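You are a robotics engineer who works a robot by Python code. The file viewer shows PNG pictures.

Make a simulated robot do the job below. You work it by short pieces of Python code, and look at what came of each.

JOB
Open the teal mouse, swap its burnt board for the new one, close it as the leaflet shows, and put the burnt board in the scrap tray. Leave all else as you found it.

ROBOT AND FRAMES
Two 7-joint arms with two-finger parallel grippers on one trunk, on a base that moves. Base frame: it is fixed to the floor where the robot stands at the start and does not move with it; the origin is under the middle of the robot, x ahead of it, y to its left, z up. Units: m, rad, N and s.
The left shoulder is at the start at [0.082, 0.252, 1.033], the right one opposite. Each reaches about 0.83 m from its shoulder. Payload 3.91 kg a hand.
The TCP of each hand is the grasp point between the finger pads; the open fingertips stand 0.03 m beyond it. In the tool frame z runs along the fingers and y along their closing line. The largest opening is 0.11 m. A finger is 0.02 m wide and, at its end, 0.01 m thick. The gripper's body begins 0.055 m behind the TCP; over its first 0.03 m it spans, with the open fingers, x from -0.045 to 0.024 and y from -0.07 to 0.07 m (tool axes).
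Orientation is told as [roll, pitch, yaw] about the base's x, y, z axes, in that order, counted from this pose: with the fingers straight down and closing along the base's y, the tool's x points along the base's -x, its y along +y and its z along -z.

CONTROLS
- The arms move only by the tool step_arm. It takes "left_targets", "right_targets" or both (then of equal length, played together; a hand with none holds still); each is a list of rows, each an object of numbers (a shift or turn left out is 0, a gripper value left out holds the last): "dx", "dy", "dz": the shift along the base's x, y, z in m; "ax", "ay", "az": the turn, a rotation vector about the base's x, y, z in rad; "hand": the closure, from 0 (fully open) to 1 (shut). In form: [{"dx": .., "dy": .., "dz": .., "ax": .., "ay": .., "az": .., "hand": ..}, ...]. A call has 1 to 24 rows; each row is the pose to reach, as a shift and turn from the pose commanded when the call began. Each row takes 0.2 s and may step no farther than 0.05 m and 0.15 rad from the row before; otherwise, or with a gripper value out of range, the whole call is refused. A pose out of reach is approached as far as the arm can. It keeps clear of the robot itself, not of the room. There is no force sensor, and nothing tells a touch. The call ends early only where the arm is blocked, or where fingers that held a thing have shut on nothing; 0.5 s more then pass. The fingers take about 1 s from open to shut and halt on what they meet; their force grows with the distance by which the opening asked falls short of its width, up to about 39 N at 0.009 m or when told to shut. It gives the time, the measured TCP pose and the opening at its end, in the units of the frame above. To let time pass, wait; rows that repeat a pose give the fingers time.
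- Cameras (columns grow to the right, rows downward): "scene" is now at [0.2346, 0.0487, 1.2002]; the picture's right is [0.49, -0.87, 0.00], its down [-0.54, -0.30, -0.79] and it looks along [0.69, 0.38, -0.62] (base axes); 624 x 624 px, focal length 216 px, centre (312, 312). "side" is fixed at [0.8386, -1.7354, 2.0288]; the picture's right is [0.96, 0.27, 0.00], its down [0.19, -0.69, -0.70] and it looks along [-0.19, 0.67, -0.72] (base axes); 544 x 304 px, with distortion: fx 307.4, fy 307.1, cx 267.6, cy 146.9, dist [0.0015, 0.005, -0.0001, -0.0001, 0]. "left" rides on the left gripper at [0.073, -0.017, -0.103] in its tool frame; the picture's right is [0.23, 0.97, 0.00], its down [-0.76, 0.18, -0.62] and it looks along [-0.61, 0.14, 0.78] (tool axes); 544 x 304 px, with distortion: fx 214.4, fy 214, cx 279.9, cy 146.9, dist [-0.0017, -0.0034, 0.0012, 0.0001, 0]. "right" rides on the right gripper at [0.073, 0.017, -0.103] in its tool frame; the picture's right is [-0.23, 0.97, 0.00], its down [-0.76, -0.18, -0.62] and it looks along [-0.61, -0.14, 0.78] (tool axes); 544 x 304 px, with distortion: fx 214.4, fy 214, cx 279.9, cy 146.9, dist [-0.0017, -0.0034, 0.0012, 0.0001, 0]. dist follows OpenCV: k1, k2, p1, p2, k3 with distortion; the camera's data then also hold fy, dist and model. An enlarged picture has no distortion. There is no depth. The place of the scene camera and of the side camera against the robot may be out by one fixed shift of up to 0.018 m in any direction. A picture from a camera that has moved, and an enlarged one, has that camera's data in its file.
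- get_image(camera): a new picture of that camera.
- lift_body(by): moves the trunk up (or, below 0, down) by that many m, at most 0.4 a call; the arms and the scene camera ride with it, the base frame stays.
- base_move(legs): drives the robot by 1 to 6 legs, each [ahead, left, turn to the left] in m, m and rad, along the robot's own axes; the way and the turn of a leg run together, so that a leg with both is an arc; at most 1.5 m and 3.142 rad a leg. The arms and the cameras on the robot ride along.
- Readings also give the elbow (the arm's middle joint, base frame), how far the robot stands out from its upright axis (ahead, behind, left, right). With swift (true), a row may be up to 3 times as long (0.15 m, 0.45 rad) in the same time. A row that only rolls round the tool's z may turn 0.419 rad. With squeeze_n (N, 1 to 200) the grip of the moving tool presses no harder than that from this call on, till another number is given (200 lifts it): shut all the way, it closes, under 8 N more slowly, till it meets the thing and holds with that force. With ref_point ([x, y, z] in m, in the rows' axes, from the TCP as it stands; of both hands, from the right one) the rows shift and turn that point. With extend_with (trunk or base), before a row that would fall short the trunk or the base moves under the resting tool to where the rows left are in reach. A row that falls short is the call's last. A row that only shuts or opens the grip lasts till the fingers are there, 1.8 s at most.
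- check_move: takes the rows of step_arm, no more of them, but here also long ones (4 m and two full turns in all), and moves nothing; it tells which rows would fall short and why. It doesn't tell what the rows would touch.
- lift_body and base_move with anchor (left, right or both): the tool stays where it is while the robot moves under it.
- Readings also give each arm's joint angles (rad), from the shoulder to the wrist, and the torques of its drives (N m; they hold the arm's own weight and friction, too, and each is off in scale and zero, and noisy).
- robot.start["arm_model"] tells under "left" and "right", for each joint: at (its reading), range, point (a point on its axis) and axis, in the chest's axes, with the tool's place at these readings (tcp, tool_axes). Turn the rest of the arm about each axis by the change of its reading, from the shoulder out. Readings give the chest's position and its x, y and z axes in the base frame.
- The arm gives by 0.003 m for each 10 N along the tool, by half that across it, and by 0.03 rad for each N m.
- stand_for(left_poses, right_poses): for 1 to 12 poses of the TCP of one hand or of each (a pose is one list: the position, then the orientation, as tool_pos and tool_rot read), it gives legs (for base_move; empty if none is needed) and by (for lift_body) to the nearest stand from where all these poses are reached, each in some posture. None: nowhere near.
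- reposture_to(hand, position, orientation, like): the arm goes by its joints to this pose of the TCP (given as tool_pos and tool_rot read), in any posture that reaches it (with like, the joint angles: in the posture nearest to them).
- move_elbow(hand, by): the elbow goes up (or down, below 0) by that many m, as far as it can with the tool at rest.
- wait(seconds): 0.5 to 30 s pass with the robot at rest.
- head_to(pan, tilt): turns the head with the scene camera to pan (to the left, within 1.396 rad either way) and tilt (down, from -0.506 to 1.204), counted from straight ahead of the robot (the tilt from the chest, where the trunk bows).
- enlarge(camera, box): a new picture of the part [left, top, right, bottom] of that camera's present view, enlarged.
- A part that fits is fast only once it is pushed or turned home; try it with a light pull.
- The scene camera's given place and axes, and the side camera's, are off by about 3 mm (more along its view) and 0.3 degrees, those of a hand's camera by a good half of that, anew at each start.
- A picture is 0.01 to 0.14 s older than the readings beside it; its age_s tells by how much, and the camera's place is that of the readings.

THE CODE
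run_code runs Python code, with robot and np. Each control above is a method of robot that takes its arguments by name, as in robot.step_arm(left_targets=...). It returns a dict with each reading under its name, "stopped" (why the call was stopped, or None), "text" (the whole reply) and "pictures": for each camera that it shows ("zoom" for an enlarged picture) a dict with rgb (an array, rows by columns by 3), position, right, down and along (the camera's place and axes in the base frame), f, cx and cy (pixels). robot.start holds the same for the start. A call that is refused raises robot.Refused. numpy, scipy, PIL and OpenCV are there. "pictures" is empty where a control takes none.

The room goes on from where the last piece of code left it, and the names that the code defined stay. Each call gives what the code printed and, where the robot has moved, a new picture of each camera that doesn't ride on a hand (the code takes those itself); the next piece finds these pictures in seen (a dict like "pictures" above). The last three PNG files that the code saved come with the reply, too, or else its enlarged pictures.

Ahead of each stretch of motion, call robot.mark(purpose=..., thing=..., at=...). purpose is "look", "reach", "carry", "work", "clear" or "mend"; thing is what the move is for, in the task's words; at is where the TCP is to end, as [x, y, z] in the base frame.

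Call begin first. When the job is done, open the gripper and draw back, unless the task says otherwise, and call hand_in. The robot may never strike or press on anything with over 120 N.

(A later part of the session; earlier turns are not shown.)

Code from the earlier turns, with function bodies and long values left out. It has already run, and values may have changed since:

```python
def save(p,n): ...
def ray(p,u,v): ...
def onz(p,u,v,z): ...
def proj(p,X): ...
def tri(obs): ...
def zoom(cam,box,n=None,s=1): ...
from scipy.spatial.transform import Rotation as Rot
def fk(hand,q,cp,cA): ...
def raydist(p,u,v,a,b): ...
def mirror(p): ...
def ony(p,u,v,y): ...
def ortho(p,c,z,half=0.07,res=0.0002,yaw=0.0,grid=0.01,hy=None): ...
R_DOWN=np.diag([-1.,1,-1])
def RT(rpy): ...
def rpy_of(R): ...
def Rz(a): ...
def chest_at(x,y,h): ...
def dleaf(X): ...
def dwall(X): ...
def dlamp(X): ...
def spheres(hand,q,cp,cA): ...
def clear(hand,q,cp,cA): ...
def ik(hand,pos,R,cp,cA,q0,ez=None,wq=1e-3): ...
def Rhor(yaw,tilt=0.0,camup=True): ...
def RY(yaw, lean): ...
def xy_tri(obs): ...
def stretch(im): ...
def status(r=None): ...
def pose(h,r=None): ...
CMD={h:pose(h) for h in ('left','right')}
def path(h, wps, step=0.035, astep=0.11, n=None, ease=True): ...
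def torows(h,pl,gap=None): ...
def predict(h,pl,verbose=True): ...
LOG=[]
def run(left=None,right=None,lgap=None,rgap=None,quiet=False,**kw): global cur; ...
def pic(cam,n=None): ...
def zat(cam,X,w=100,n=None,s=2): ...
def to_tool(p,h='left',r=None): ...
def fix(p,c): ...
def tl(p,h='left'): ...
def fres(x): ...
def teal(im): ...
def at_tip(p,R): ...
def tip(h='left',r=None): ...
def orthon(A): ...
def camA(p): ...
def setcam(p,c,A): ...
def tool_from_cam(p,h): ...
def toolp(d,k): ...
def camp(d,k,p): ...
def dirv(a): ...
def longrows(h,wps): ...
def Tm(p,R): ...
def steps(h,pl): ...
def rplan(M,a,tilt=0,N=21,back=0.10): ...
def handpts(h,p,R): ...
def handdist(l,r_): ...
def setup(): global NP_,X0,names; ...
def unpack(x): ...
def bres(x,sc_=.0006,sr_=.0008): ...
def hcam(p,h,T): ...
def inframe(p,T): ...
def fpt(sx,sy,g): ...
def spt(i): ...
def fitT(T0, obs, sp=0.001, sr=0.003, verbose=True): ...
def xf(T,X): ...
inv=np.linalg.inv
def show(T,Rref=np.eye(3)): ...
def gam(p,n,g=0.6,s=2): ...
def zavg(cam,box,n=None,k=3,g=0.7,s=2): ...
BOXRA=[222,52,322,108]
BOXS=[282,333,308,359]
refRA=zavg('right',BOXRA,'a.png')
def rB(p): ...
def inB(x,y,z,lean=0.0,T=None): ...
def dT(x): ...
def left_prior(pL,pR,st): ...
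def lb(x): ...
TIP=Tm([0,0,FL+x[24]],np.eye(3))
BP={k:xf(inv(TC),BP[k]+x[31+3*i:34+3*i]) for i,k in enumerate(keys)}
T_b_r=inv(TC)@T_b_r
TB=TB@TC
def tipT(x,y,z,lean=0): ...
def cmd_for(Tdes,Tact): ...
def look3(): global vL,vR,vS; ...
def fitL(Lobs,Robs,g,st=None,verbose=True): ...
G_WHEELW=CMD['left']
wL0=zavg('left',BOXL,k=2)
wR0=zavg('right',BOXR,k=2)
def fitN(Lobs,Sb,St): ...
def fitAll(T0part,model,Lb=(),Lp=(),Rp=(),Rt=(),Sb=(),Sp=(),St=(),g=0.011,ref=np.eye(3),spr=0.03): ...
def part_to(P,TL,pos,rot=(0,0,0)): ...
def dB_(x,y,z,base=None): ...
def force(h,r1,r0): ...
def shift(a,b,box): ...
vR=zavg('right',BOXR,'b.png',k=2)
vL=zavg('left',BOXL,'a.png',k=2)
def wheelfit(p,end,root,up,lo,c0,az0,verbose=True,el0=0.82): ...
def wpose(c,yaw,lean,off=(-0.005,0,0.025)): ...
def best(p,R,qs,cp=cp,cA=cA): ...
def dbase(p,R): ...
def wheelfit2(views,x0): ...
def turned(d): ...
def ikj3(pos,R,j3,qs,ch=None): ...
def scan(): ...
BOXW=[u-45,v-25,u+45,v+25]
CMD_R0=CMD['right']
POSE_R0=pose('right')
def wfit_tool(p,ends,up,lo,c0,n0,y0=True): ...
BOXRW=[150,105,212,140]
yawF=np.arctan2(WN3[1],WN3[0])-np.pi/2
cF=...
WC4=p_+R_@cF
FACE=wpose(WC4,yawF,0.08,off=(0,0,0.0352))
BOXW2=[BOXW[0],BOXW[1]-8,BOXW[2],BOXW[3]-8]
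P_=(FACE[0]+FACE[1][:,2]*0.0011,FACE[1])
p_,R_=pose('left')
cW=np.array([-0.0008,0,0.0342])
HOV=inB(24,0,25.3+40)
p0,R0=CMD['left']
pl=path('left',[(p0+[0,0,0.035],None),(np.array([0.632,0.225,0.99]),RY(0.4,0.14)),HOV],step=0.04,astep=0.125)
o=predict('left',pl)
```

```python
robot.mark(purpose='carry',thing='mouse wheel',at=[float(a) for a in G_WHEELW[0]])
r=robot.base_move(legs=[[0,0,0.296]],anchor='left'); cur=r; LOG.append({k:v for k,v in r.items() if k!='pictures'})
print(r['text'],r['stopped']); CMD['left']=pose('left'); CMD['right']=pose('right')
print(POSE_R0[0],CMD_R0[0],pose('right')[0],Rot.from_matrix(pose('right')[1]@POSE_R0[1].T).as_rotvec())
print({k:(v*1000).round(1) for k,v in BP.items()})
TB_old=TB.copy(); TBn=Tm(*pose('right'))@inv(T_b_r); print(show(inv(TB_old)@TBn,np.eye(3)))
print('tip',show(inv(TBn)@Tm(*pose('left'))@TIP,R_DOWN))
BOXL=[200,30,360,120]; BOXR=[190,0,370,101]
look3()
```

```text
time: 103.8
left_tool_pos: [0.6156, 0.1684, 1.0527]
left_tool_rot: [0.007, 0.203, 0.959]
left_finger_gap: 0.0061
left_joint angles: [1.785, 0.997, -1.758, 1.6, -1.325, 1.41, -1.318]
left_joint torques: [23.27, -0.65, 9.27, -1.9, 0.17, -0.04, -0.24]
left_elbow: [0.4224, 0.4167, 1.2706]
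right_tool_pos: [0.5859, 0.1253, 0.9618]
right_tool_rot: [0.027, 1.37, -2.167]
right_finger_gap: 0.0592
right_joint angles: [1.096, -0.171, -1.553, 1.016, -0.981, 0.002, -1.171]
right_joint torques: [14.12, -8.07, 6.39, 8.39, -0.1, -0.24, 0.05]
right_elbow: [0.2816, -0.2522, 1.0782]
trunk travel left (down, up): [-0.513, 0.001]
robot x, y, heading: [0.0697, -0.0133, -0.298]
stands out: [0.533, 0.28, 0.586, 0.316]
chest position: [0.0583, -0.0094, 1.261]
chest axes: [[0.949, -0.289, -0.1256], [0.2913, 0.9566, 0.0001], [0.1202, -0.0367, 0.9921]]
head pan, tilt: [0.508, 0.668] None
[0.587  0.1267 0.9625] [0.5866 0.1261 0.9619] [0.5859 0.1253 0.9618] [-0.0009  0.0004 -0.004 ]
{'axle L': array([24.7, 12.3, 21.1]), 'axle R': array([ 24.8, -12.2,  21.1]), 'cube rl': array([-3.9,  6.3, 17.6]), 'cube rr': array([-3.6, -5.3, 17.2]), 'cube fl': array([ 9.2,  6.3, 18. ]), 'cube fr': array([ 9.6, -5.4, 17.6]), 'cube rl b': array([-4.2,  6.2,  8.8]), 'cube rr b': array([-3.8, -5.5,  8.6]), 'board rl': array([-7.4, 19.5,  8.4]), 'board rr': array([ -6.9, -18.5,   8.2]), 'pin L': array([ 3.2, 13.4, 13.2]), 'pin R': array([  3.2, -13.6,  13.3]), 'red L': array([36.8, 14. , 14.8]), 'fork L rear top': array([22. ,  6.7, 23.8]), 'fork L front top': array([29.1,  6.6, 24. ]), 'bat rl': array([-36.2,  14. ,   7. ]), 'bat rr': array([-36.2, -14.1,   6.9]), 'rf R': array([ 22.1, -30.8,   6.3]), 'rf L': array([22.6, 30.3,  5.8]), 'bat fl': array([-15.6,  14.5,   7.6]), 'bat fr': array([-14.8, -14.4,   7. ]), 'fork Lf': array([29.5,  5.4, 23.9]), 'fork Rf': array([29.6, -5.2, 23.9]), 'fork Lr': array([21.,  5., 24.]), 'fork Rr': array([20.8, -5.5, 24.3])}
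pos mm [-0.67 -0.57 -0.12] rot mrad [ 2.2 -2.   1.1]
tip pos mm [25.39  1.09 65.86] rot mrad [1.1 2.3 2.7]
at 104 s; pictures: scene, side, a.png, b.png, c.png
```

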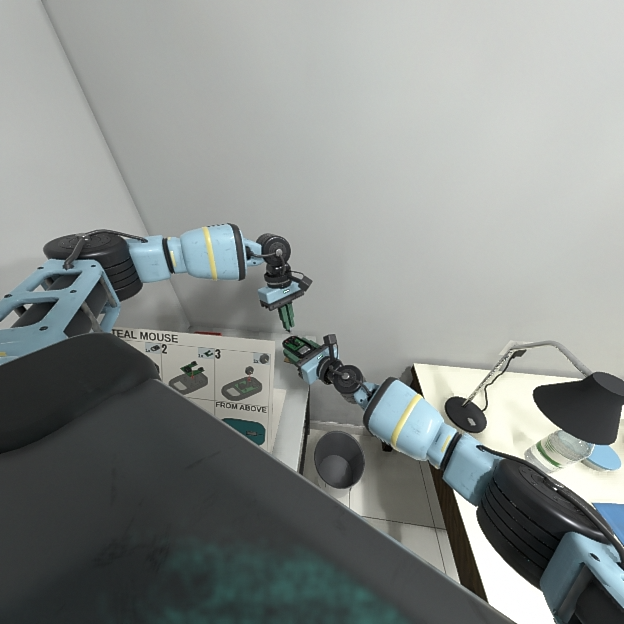

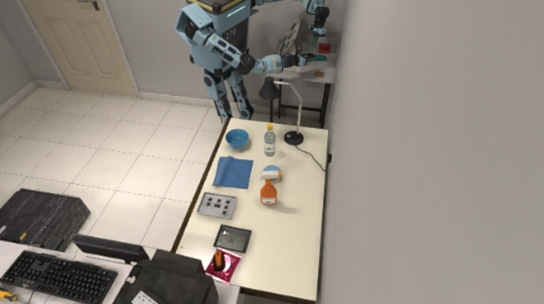

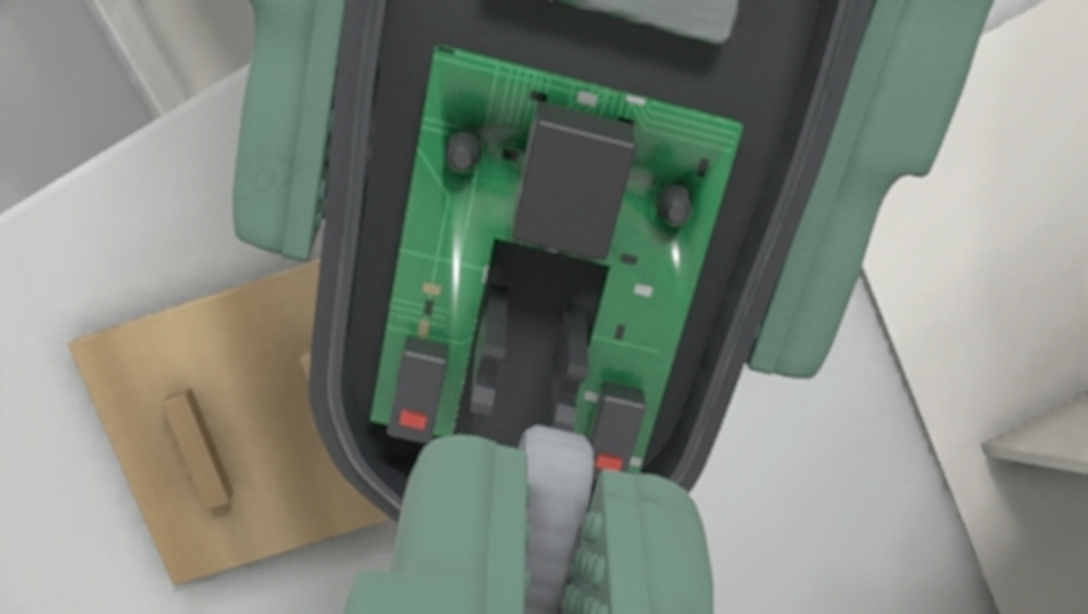

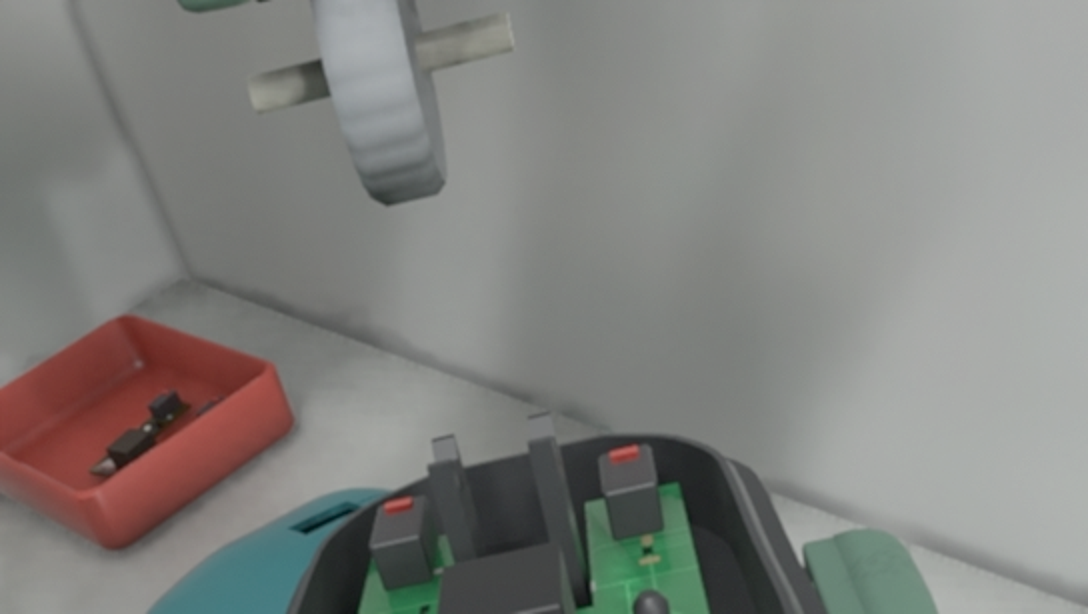

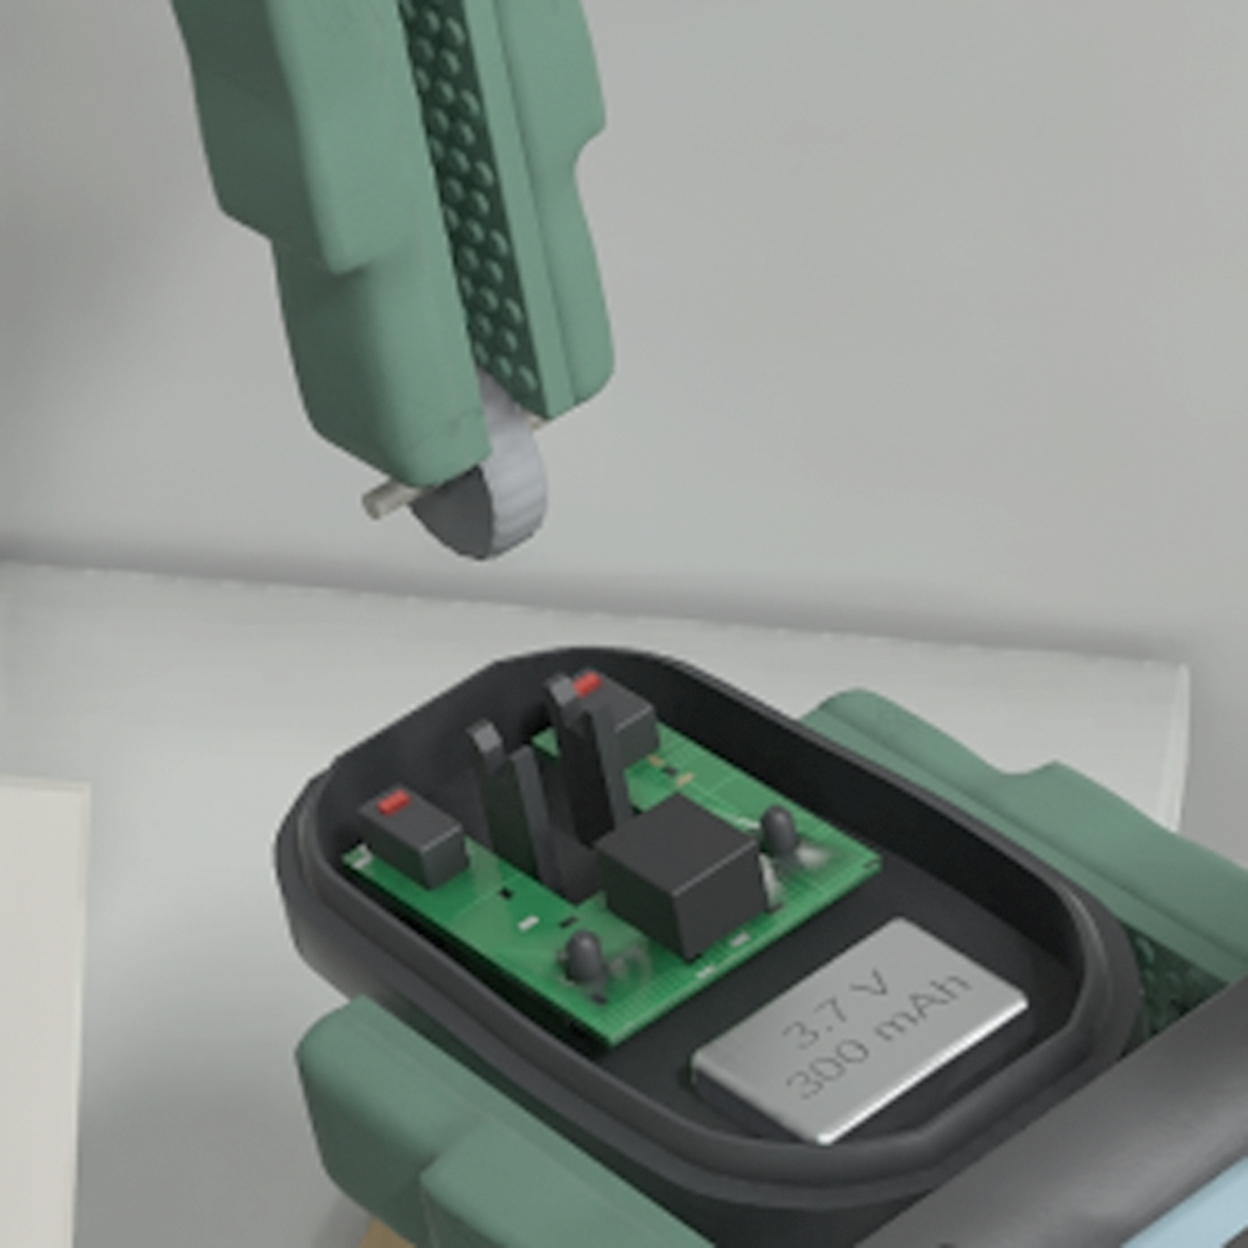

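```python
TB=TBn; UP=TB[:3,2]
WM={'L':np.array([0,0.0119,0]),'R':np.array([0,-0.0119,0])}
TW0=Tm(cW,R_DOWN.T)
TL,PW=fitAll(TW0,WM,Lb=[('fork Rf',482,410),('fork Lf',565,424),('fork Rr',487,361),('fork Lr',570,377),('pin R',460,157),('pin L',676,207)],
  Rp=[('L',253,94),('R',511,32)],Sb=[('fork Lf',481,723),('fork Rf',558,678),('fork Lr',524,754),('fork Rr',598,707),('pin L',582,937),('pin R',777,812)],Sp=[('L',372,505)],spr=0.01)
print((inv(TL)@PW)[:3,3]*1000)
pR=rB(vR); print(proj(pR,[BP['fork Lf'],BP['fork Rf'],BP['fork Lr'],BP['fork Rr']])*2)
print('ref seated',[onz(rB(refRA),u/2,v/2,0.0211)*1000 for u,v in ((345,316),(747,226))],BOXRA,BOXS)
gam(refRA,'a.png',0.7); gam(wR0,'b.png',0.7); gam(wL0,'c.png',0.7)
```

```text
[-1.9  2.9 -2.   5.4  2.4 -7.4  2.9 -4.6 -1.1  0.6 -0.2  3.2 -2.6  1.5
 -2.9  0.5  1.4 -0.9  3.3 -1.   0.4 -0.6 -0.  -0.   1.1 -0.  -1.3 -0.6
  0.5  0.6  0.8  0.1  1.5 -0.6 -0.5  0.9 -0.3  0.3 -0.6  1.2 -0.2 -0.8
  1.4  0.  -0.2]
tip pos mm [24.86  1.81 63.48] rot mrad [2.1 2.5 2.8]
part pos mm [26.88  1.63 58.56] rot mrad [16.3  2.5  0.7]
[-2.0246 -0.196  34.9598]
[[442.6449 436.5405]
 [538.1437 414.2745]
 [441.7985 462.8539]
 [540.8592 439.2739]]
ref seated [array([24.6877, 12.3322, 21.1   ]), array([ 24.6848, -12.1354,  21.1   ])] [222, 52, 322, 108] [282, 333, 308, 359]
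at 104 s; pictures: a.png, b.png, c.png
```

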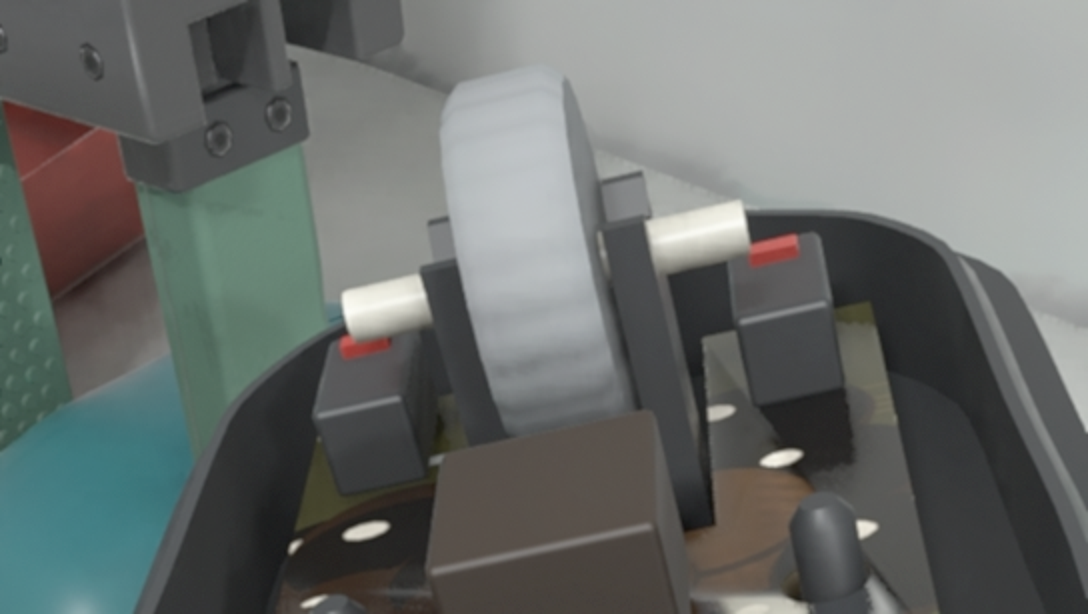

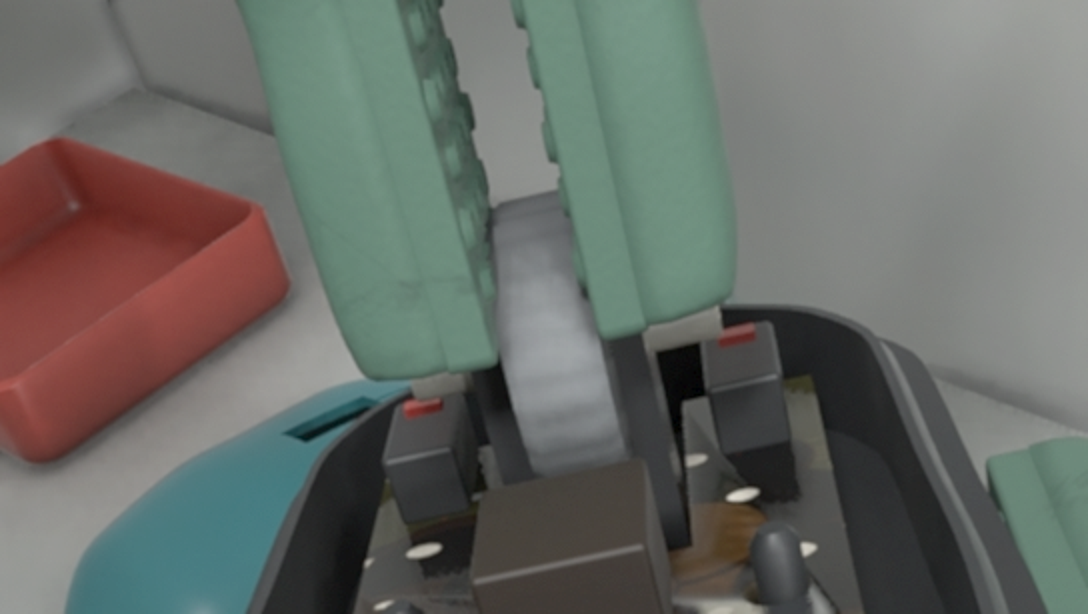

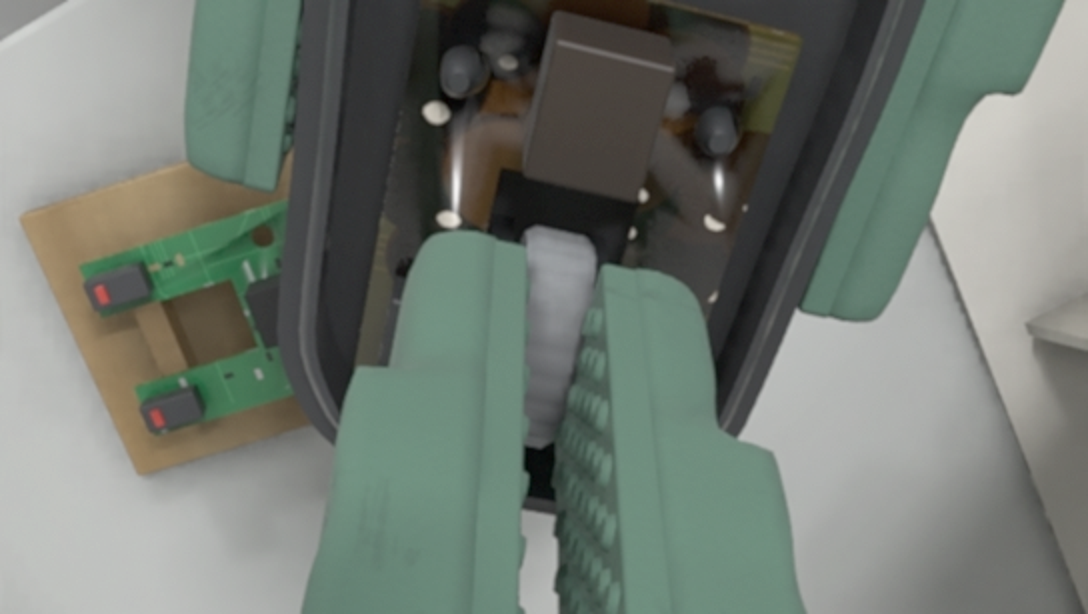

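```python
WM={'L':np.array([0,0.0122,0]),'R':np.array([0,-0.0122,0])}
tgt=dB_(24.9-26.7,-1.6,37.5-58.8)
tgt=(tgt[0],Rot.from_rotvec(TB[:3,:3]@np.array([-0.005,0,-0.002])).as_matrix()@tgt[1])
robot.mark(purpose='carry',thing='mouse wheel',at=[float(a) for a in G_WHEELW[0]])
r=run(left=path('left',[tgt],n=3))
BOXL=[220,55,340,122]; BOXR=[205,25,335,98]; BOXS2=[277,322,311,356]
look3(); print('tip',show(left_prior(vL,vR,LOG[-1])@TIP,R_DOWN))
```

```text
left pos [0.6122 0.1615 1.032 ] err mm [-1.1 -1.1 -0.2] rot [0.008, 0.206, 0.963] rerr [0.001 0.007 0.005] gap 0.0061 
   q [1.749, 0.984, -1.765, 1.606, -1.347, 1.368, -1.304] elbow [0.4261, 0.4127, 1.2639] clear [0.066 0.095 0.452] 
   tau [22.05, -1.21, 8.81, -1.37, 0.13, -0.16, -0.14] chest [0.0583, -0.0092, 1.261]
["left joints allow a turn about the tool's z of: [1.571, -4.363]"]
tip pos mm [21.77  0.63 44.95] rot mrad [0.5 5.1 6.8]
at 105 s; pictures: scene, side, a.png, b.png, c.png
```

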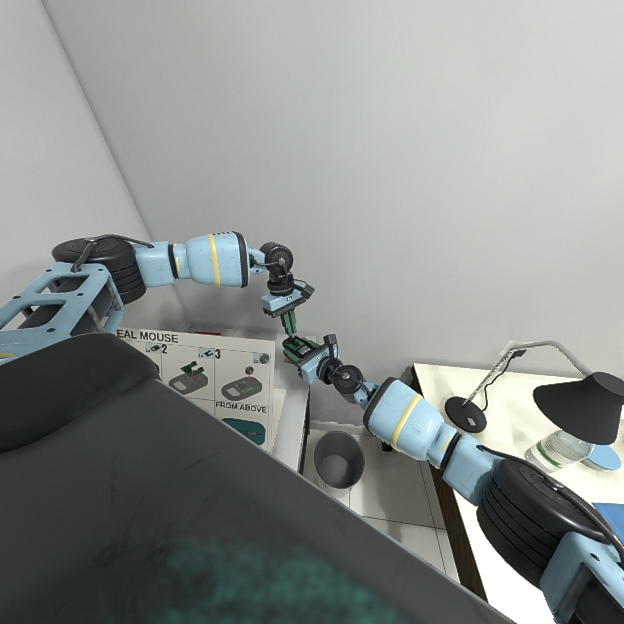

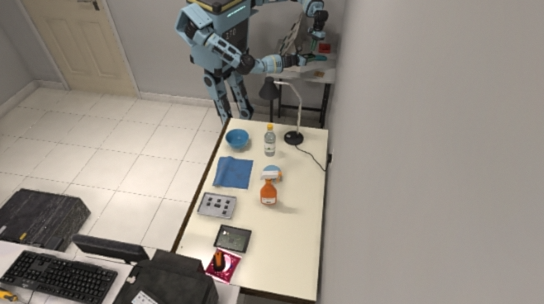

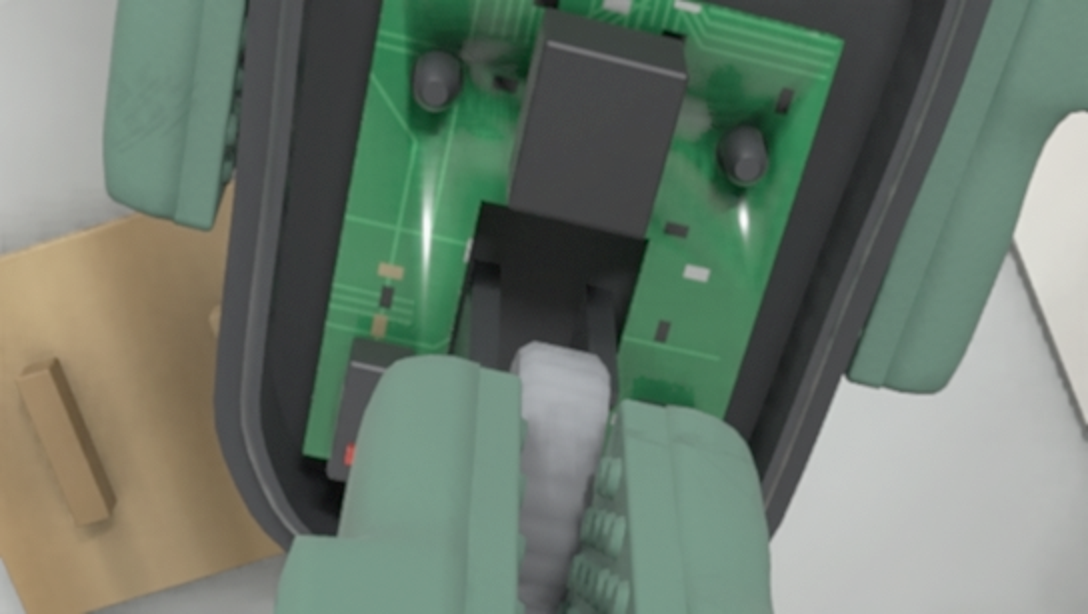

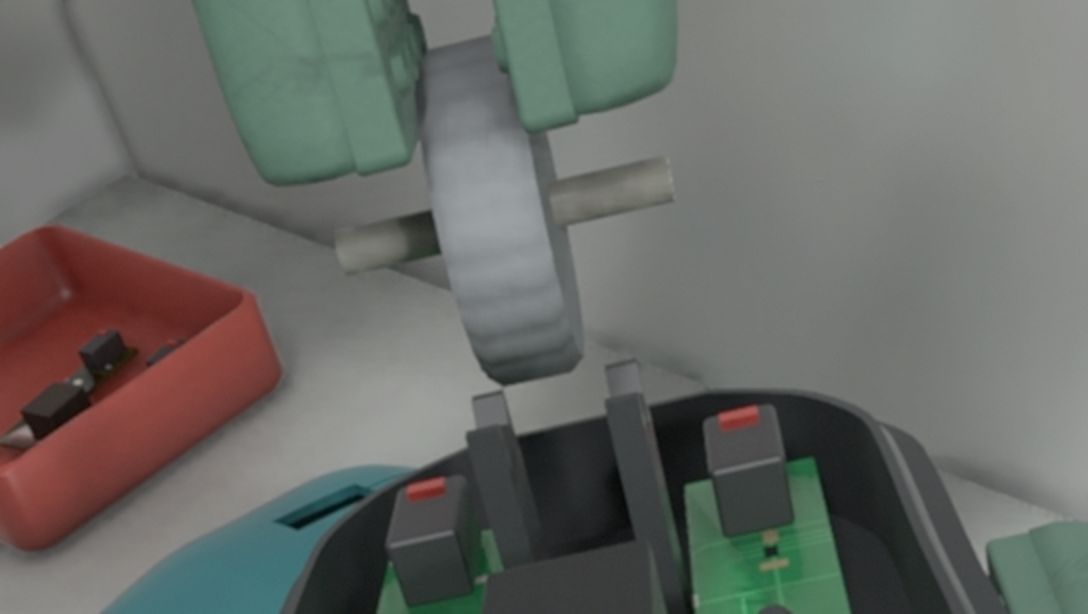

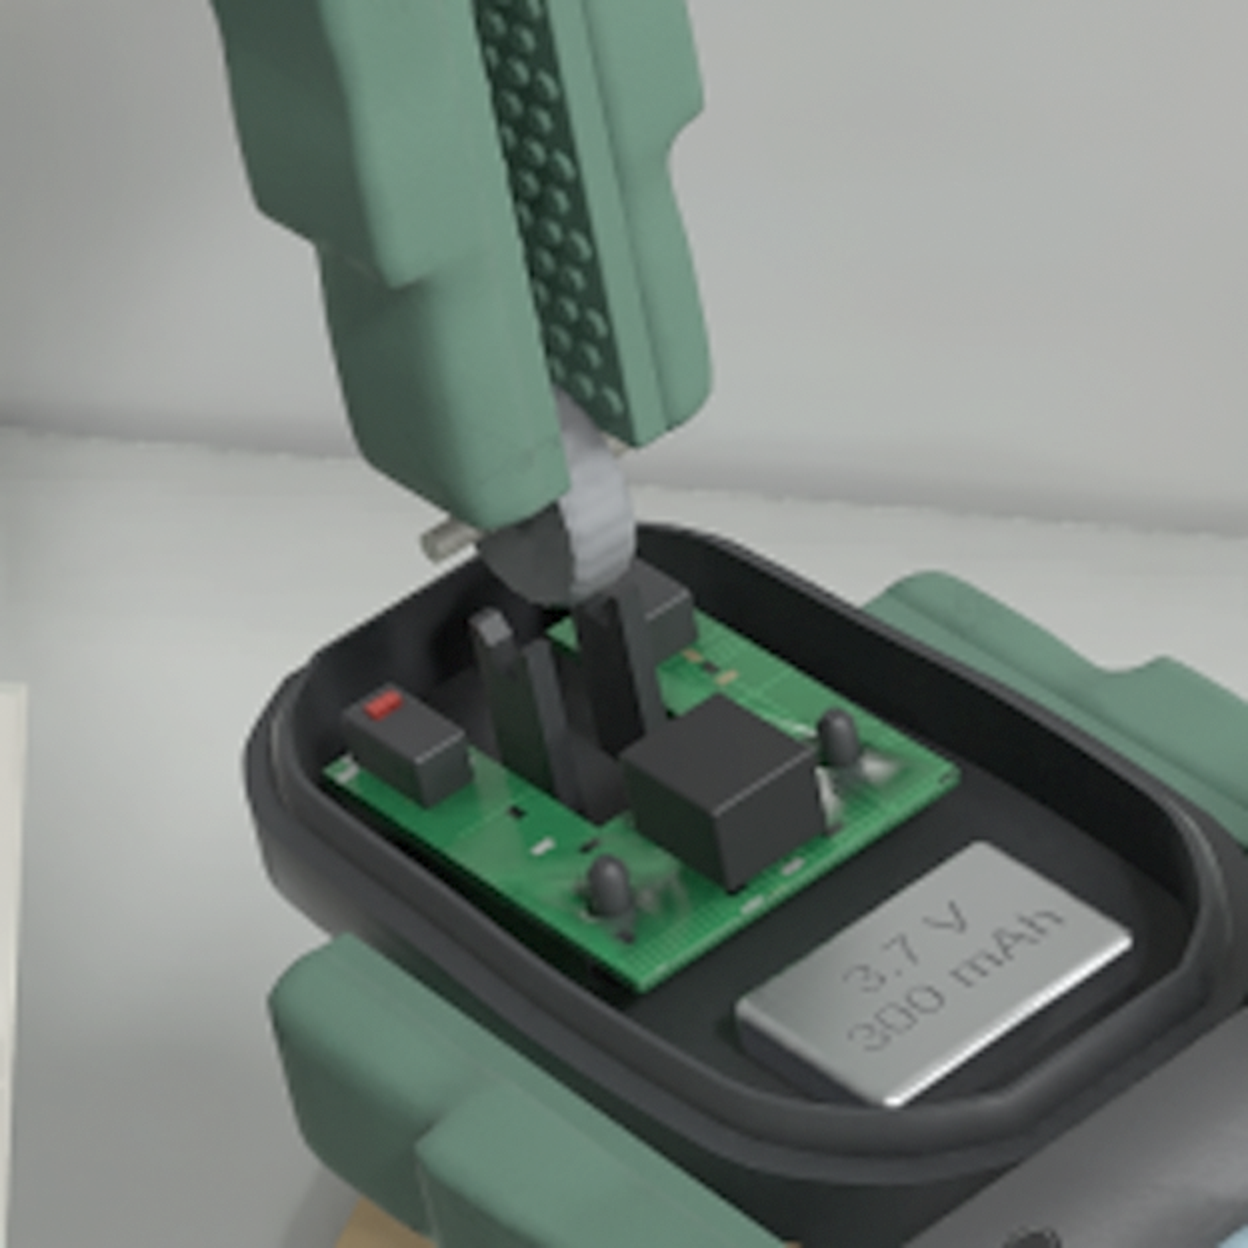

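```python
TL,PW=fitAll(TW0,WM,Lb=[('pin R',433,88),('pin L',746,163)],
  Rp=[('L',340,253),('R',672,179)],Sb=[('fork Lf',485,612),('fork Lr',540,648),('pin L',604,863),('pin R',836,714)],Sp=[('L',430,547)],spr=0.01)
print((inv(TL)@PW)[:3,3]*1000)
pR=rB(vR); print(proj(pR,[BP['fork Lf'],BP['fork Rf'],BP['fork Lr'],BP['fork Rr']])*2)
def onx(p,u,v,x):
    o,d=ray(p,u/2,v/2); return (o+d*(x/1000-o[0])/d[0])*1000
for x_ in (23,24,25): print(x_,onx(pR,340,253,x_),onx(pR,672,179,x_),'wheel bottom',onx(pR,502,385,x_-4),onx(pR,572,372,x_-4))
print('fork inner',onx(pR,503,391,29.4),onx(pR,605,368,29.4),onx(pR,502,425,21),onx(pR,604,400,21))
```

```text
[-0.7 -0.7  0.7  0.8 -1.9  0.7  0.3 -1.7  1.7 -1.   0.   0.7 -0.1 -0.3
  0.5 -0.8 -0.1  1.5 -0.5 -0.3  1.1 -0.4  0.   0.4 -0.4  0.2 -0.7  0.9
 -0.1 -1.6  1.3  0.  -0.5]
tip pos mm [22.54  0.26 43.25] rot mrad [1.6 5.2 5.9]
part pos mm [24.24  0.13 37.52] rot mrad [14.9  5.3  0.9]
[-1.7315 -0.1439 35.7671]
[[486.926  393.1956]
 [619.3134 362.3287]
 [485.7526 429.673 ]
 [623.0778 396.9847]]
23 [23.     12.0793 37.949 ] [ 23.     -12.0153  37.5582] wheel bottom [19.      2.7117 27.6315] [19.     -2.4505 27.423 ]
24 [24.     12.2795 37.7159] [ 24.     -11.9946  37.3223] wheel bottom [20.      2.8461 27.3121] [20.     -2.3558 27.102 ]
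25 [25.     12.4796 37.4829] [ 25.     -11.9739  37.0863] wheel bottom [21.      2.9805 26.9927] [21.     -2.261  26.7809]
fork inner [29.4     4.1546 23.8402] [29.4    -4.0401 23.8194] [21.      3.7513 24.125 ] [21.     -4.0839 24.2678]
at 105 s; pictures: none, as the robot has not moved
```

```python
FREE=[LOG[-1]]
robot.mark(purpose='carry',thing='mouse wheel',at=[float(a) for a in G_WHEELW[0]])
r=run(left=path('left',[dB_(0.3,-0.1,-10.0)],n=3))
BOXR=[205,35,335,108]
look3(); print('tip',show(left_prior(vL,vR,LOG[-1])@TIP,R_DOWN),force('left',LOG[-1],FREE),force('right',LOG[-1],FREE))
```

```text
left pos [0.6118 0.1616 1.0223] err mm [-0.6  0.4 -0. ] rot [0.005, 0.204, 0.962] rerr [0.001 0.003 0.004] gap 0.0061 
   q [1.73, 0.984, -1.768, 1.609, -1.358, 1.347, -1.304] elbow [0.4266, 0.4128, 1.2599] clear [0.063 0.097 0.451] 
   tau [21.89, -0.54, 8.67, -1.36, 0.18, -0.05, -0.16] chest [0.0583, -0.0092, 1.261]
["left joints allow a turn about the tool's z of: [1.571, -4.363]"]
tip pos mm [23.38  0.96 35.54] rot mrad [-0.6  4.   6.7] [-0.  -0.6 -0.1] [ 0.8  0.6 -0.6]
at 106 s; pictures: scene, side, a.png, b.png, c.png
```

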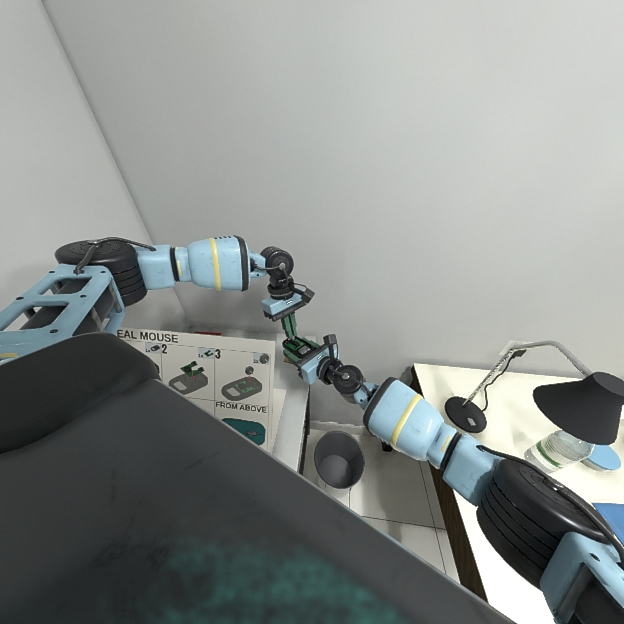

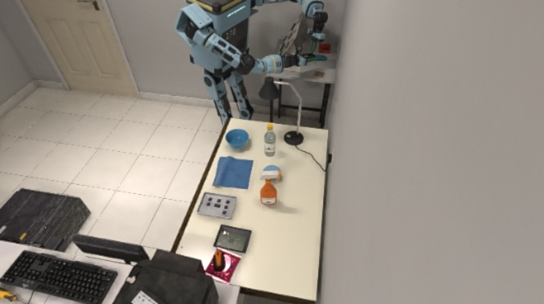

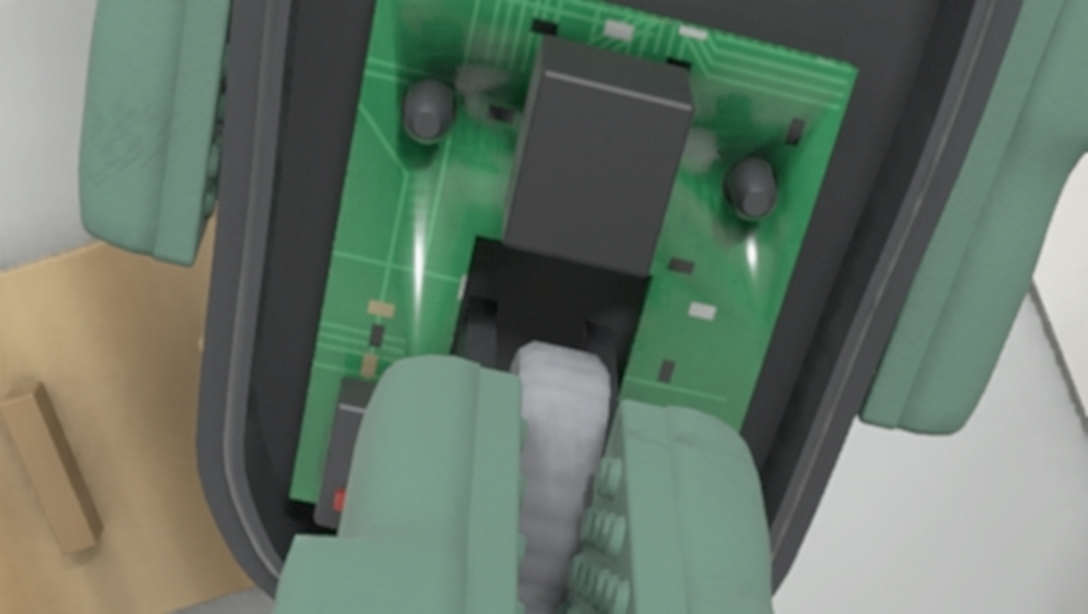

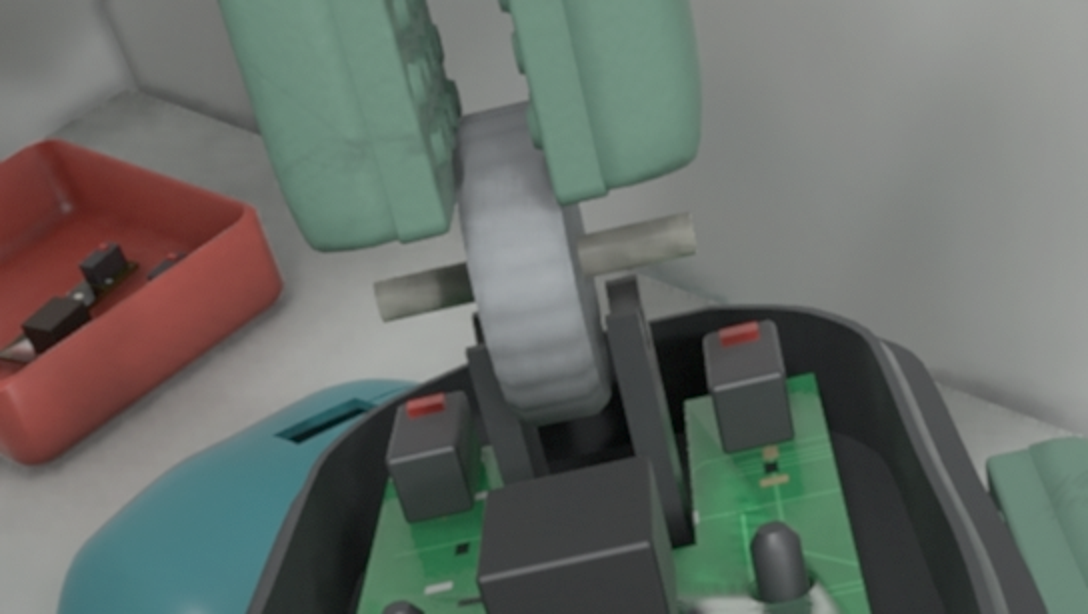

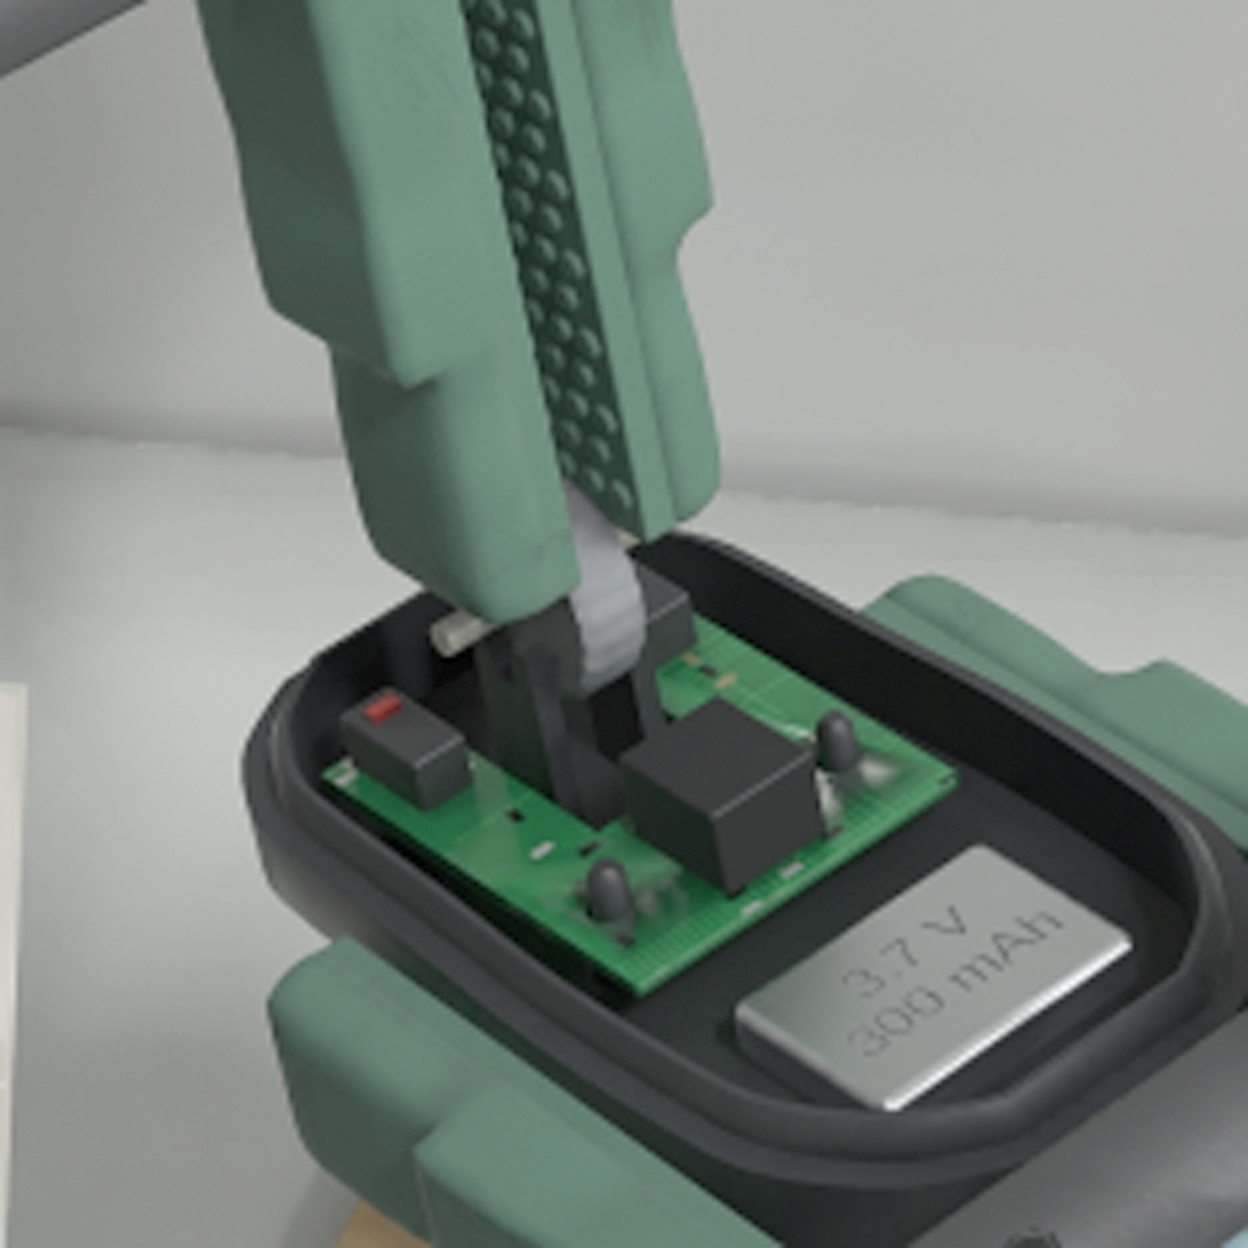

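```python
TL,PW=fitAll(TW0,WM,Lb=[('pin R',424,120),('pin L',756,198)],
  Rp=[('L',379,302),('R',693,233)],Sb=[('pin L',603,866),('pin R',835,717)],Sp=[('L',440,640)],spr=0.01)
FREE=LOG[-2:]
c_=PW[:3,3]*1000; d_=np.array([24.75,0.1,21.1])-c_; print(d_)
assert abs(d_[0])<1.5 and abs(d_[1])<0.8
P_=dB_(0.6*d_[0],0.6*d_[1],d_[2]-0.5)
robot.mark(purpose='carry',thing='mouse wheel',at=[float(a) for a in P_[0]])
r=run(left=path('left',[P_],n=3))
look3(); print('tip',show(left_prior(vL,vR,LOG[-1])@TIP,R_DOWN),force('left',LOG[-1],FREE),force('right',LOG[-1],FREE))
```

```text
[-0.2 -0.9  0.3  0.8  0.9 -0.9 -0.7  0.7 -0.9  0.4  0.9 -0.6 -0.1  0.3
  0.1 -0.3  1.6 -0.3  0.1  0.5 -0.3 -0.2 -0.8  0.9 -0.1 -1.3  0.7  0.
 -0.4]
tip pos mm [23.16  0.59 33.12] rot mrad [0.2 4.1 5.4]
part pos mm [24.81  0.5  27.64] rot mrad [7.4 4.1 1.3]
[-0.0578 -0.3986 -6.5409]
left pos [0.6103 0.1593 1.016 ] err mm [-1.4 -0.6  0.6] rot [0.005, 0.205, 0.958] rerr [0.    0.004 0.   ] gap 0.0061 
   q [1.716, 0.979, -1.77, 1.604, -1.363, 1.335, -1.306] elbow [0.4292, 0.412, 1.2555] clear [0.062 0.097 0.449] 
   tau [22.49, -0.06, 8.41, -1.35, 0.05, -0.01, -0.14] chest [0.0583, -0.0092, 1.261]
["left joints allow a turn about the tool's z of: [1.571, -4.363]"]
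tip pos mm [22.09  0.44 28.77] rot mrad [-1.3  1.8  5.6] [-0.6 -0.4 -0.2] [ 0.   0.1 -1.4]
at 107 s; pictures: scene, side, a.png, b.png, c.png
```

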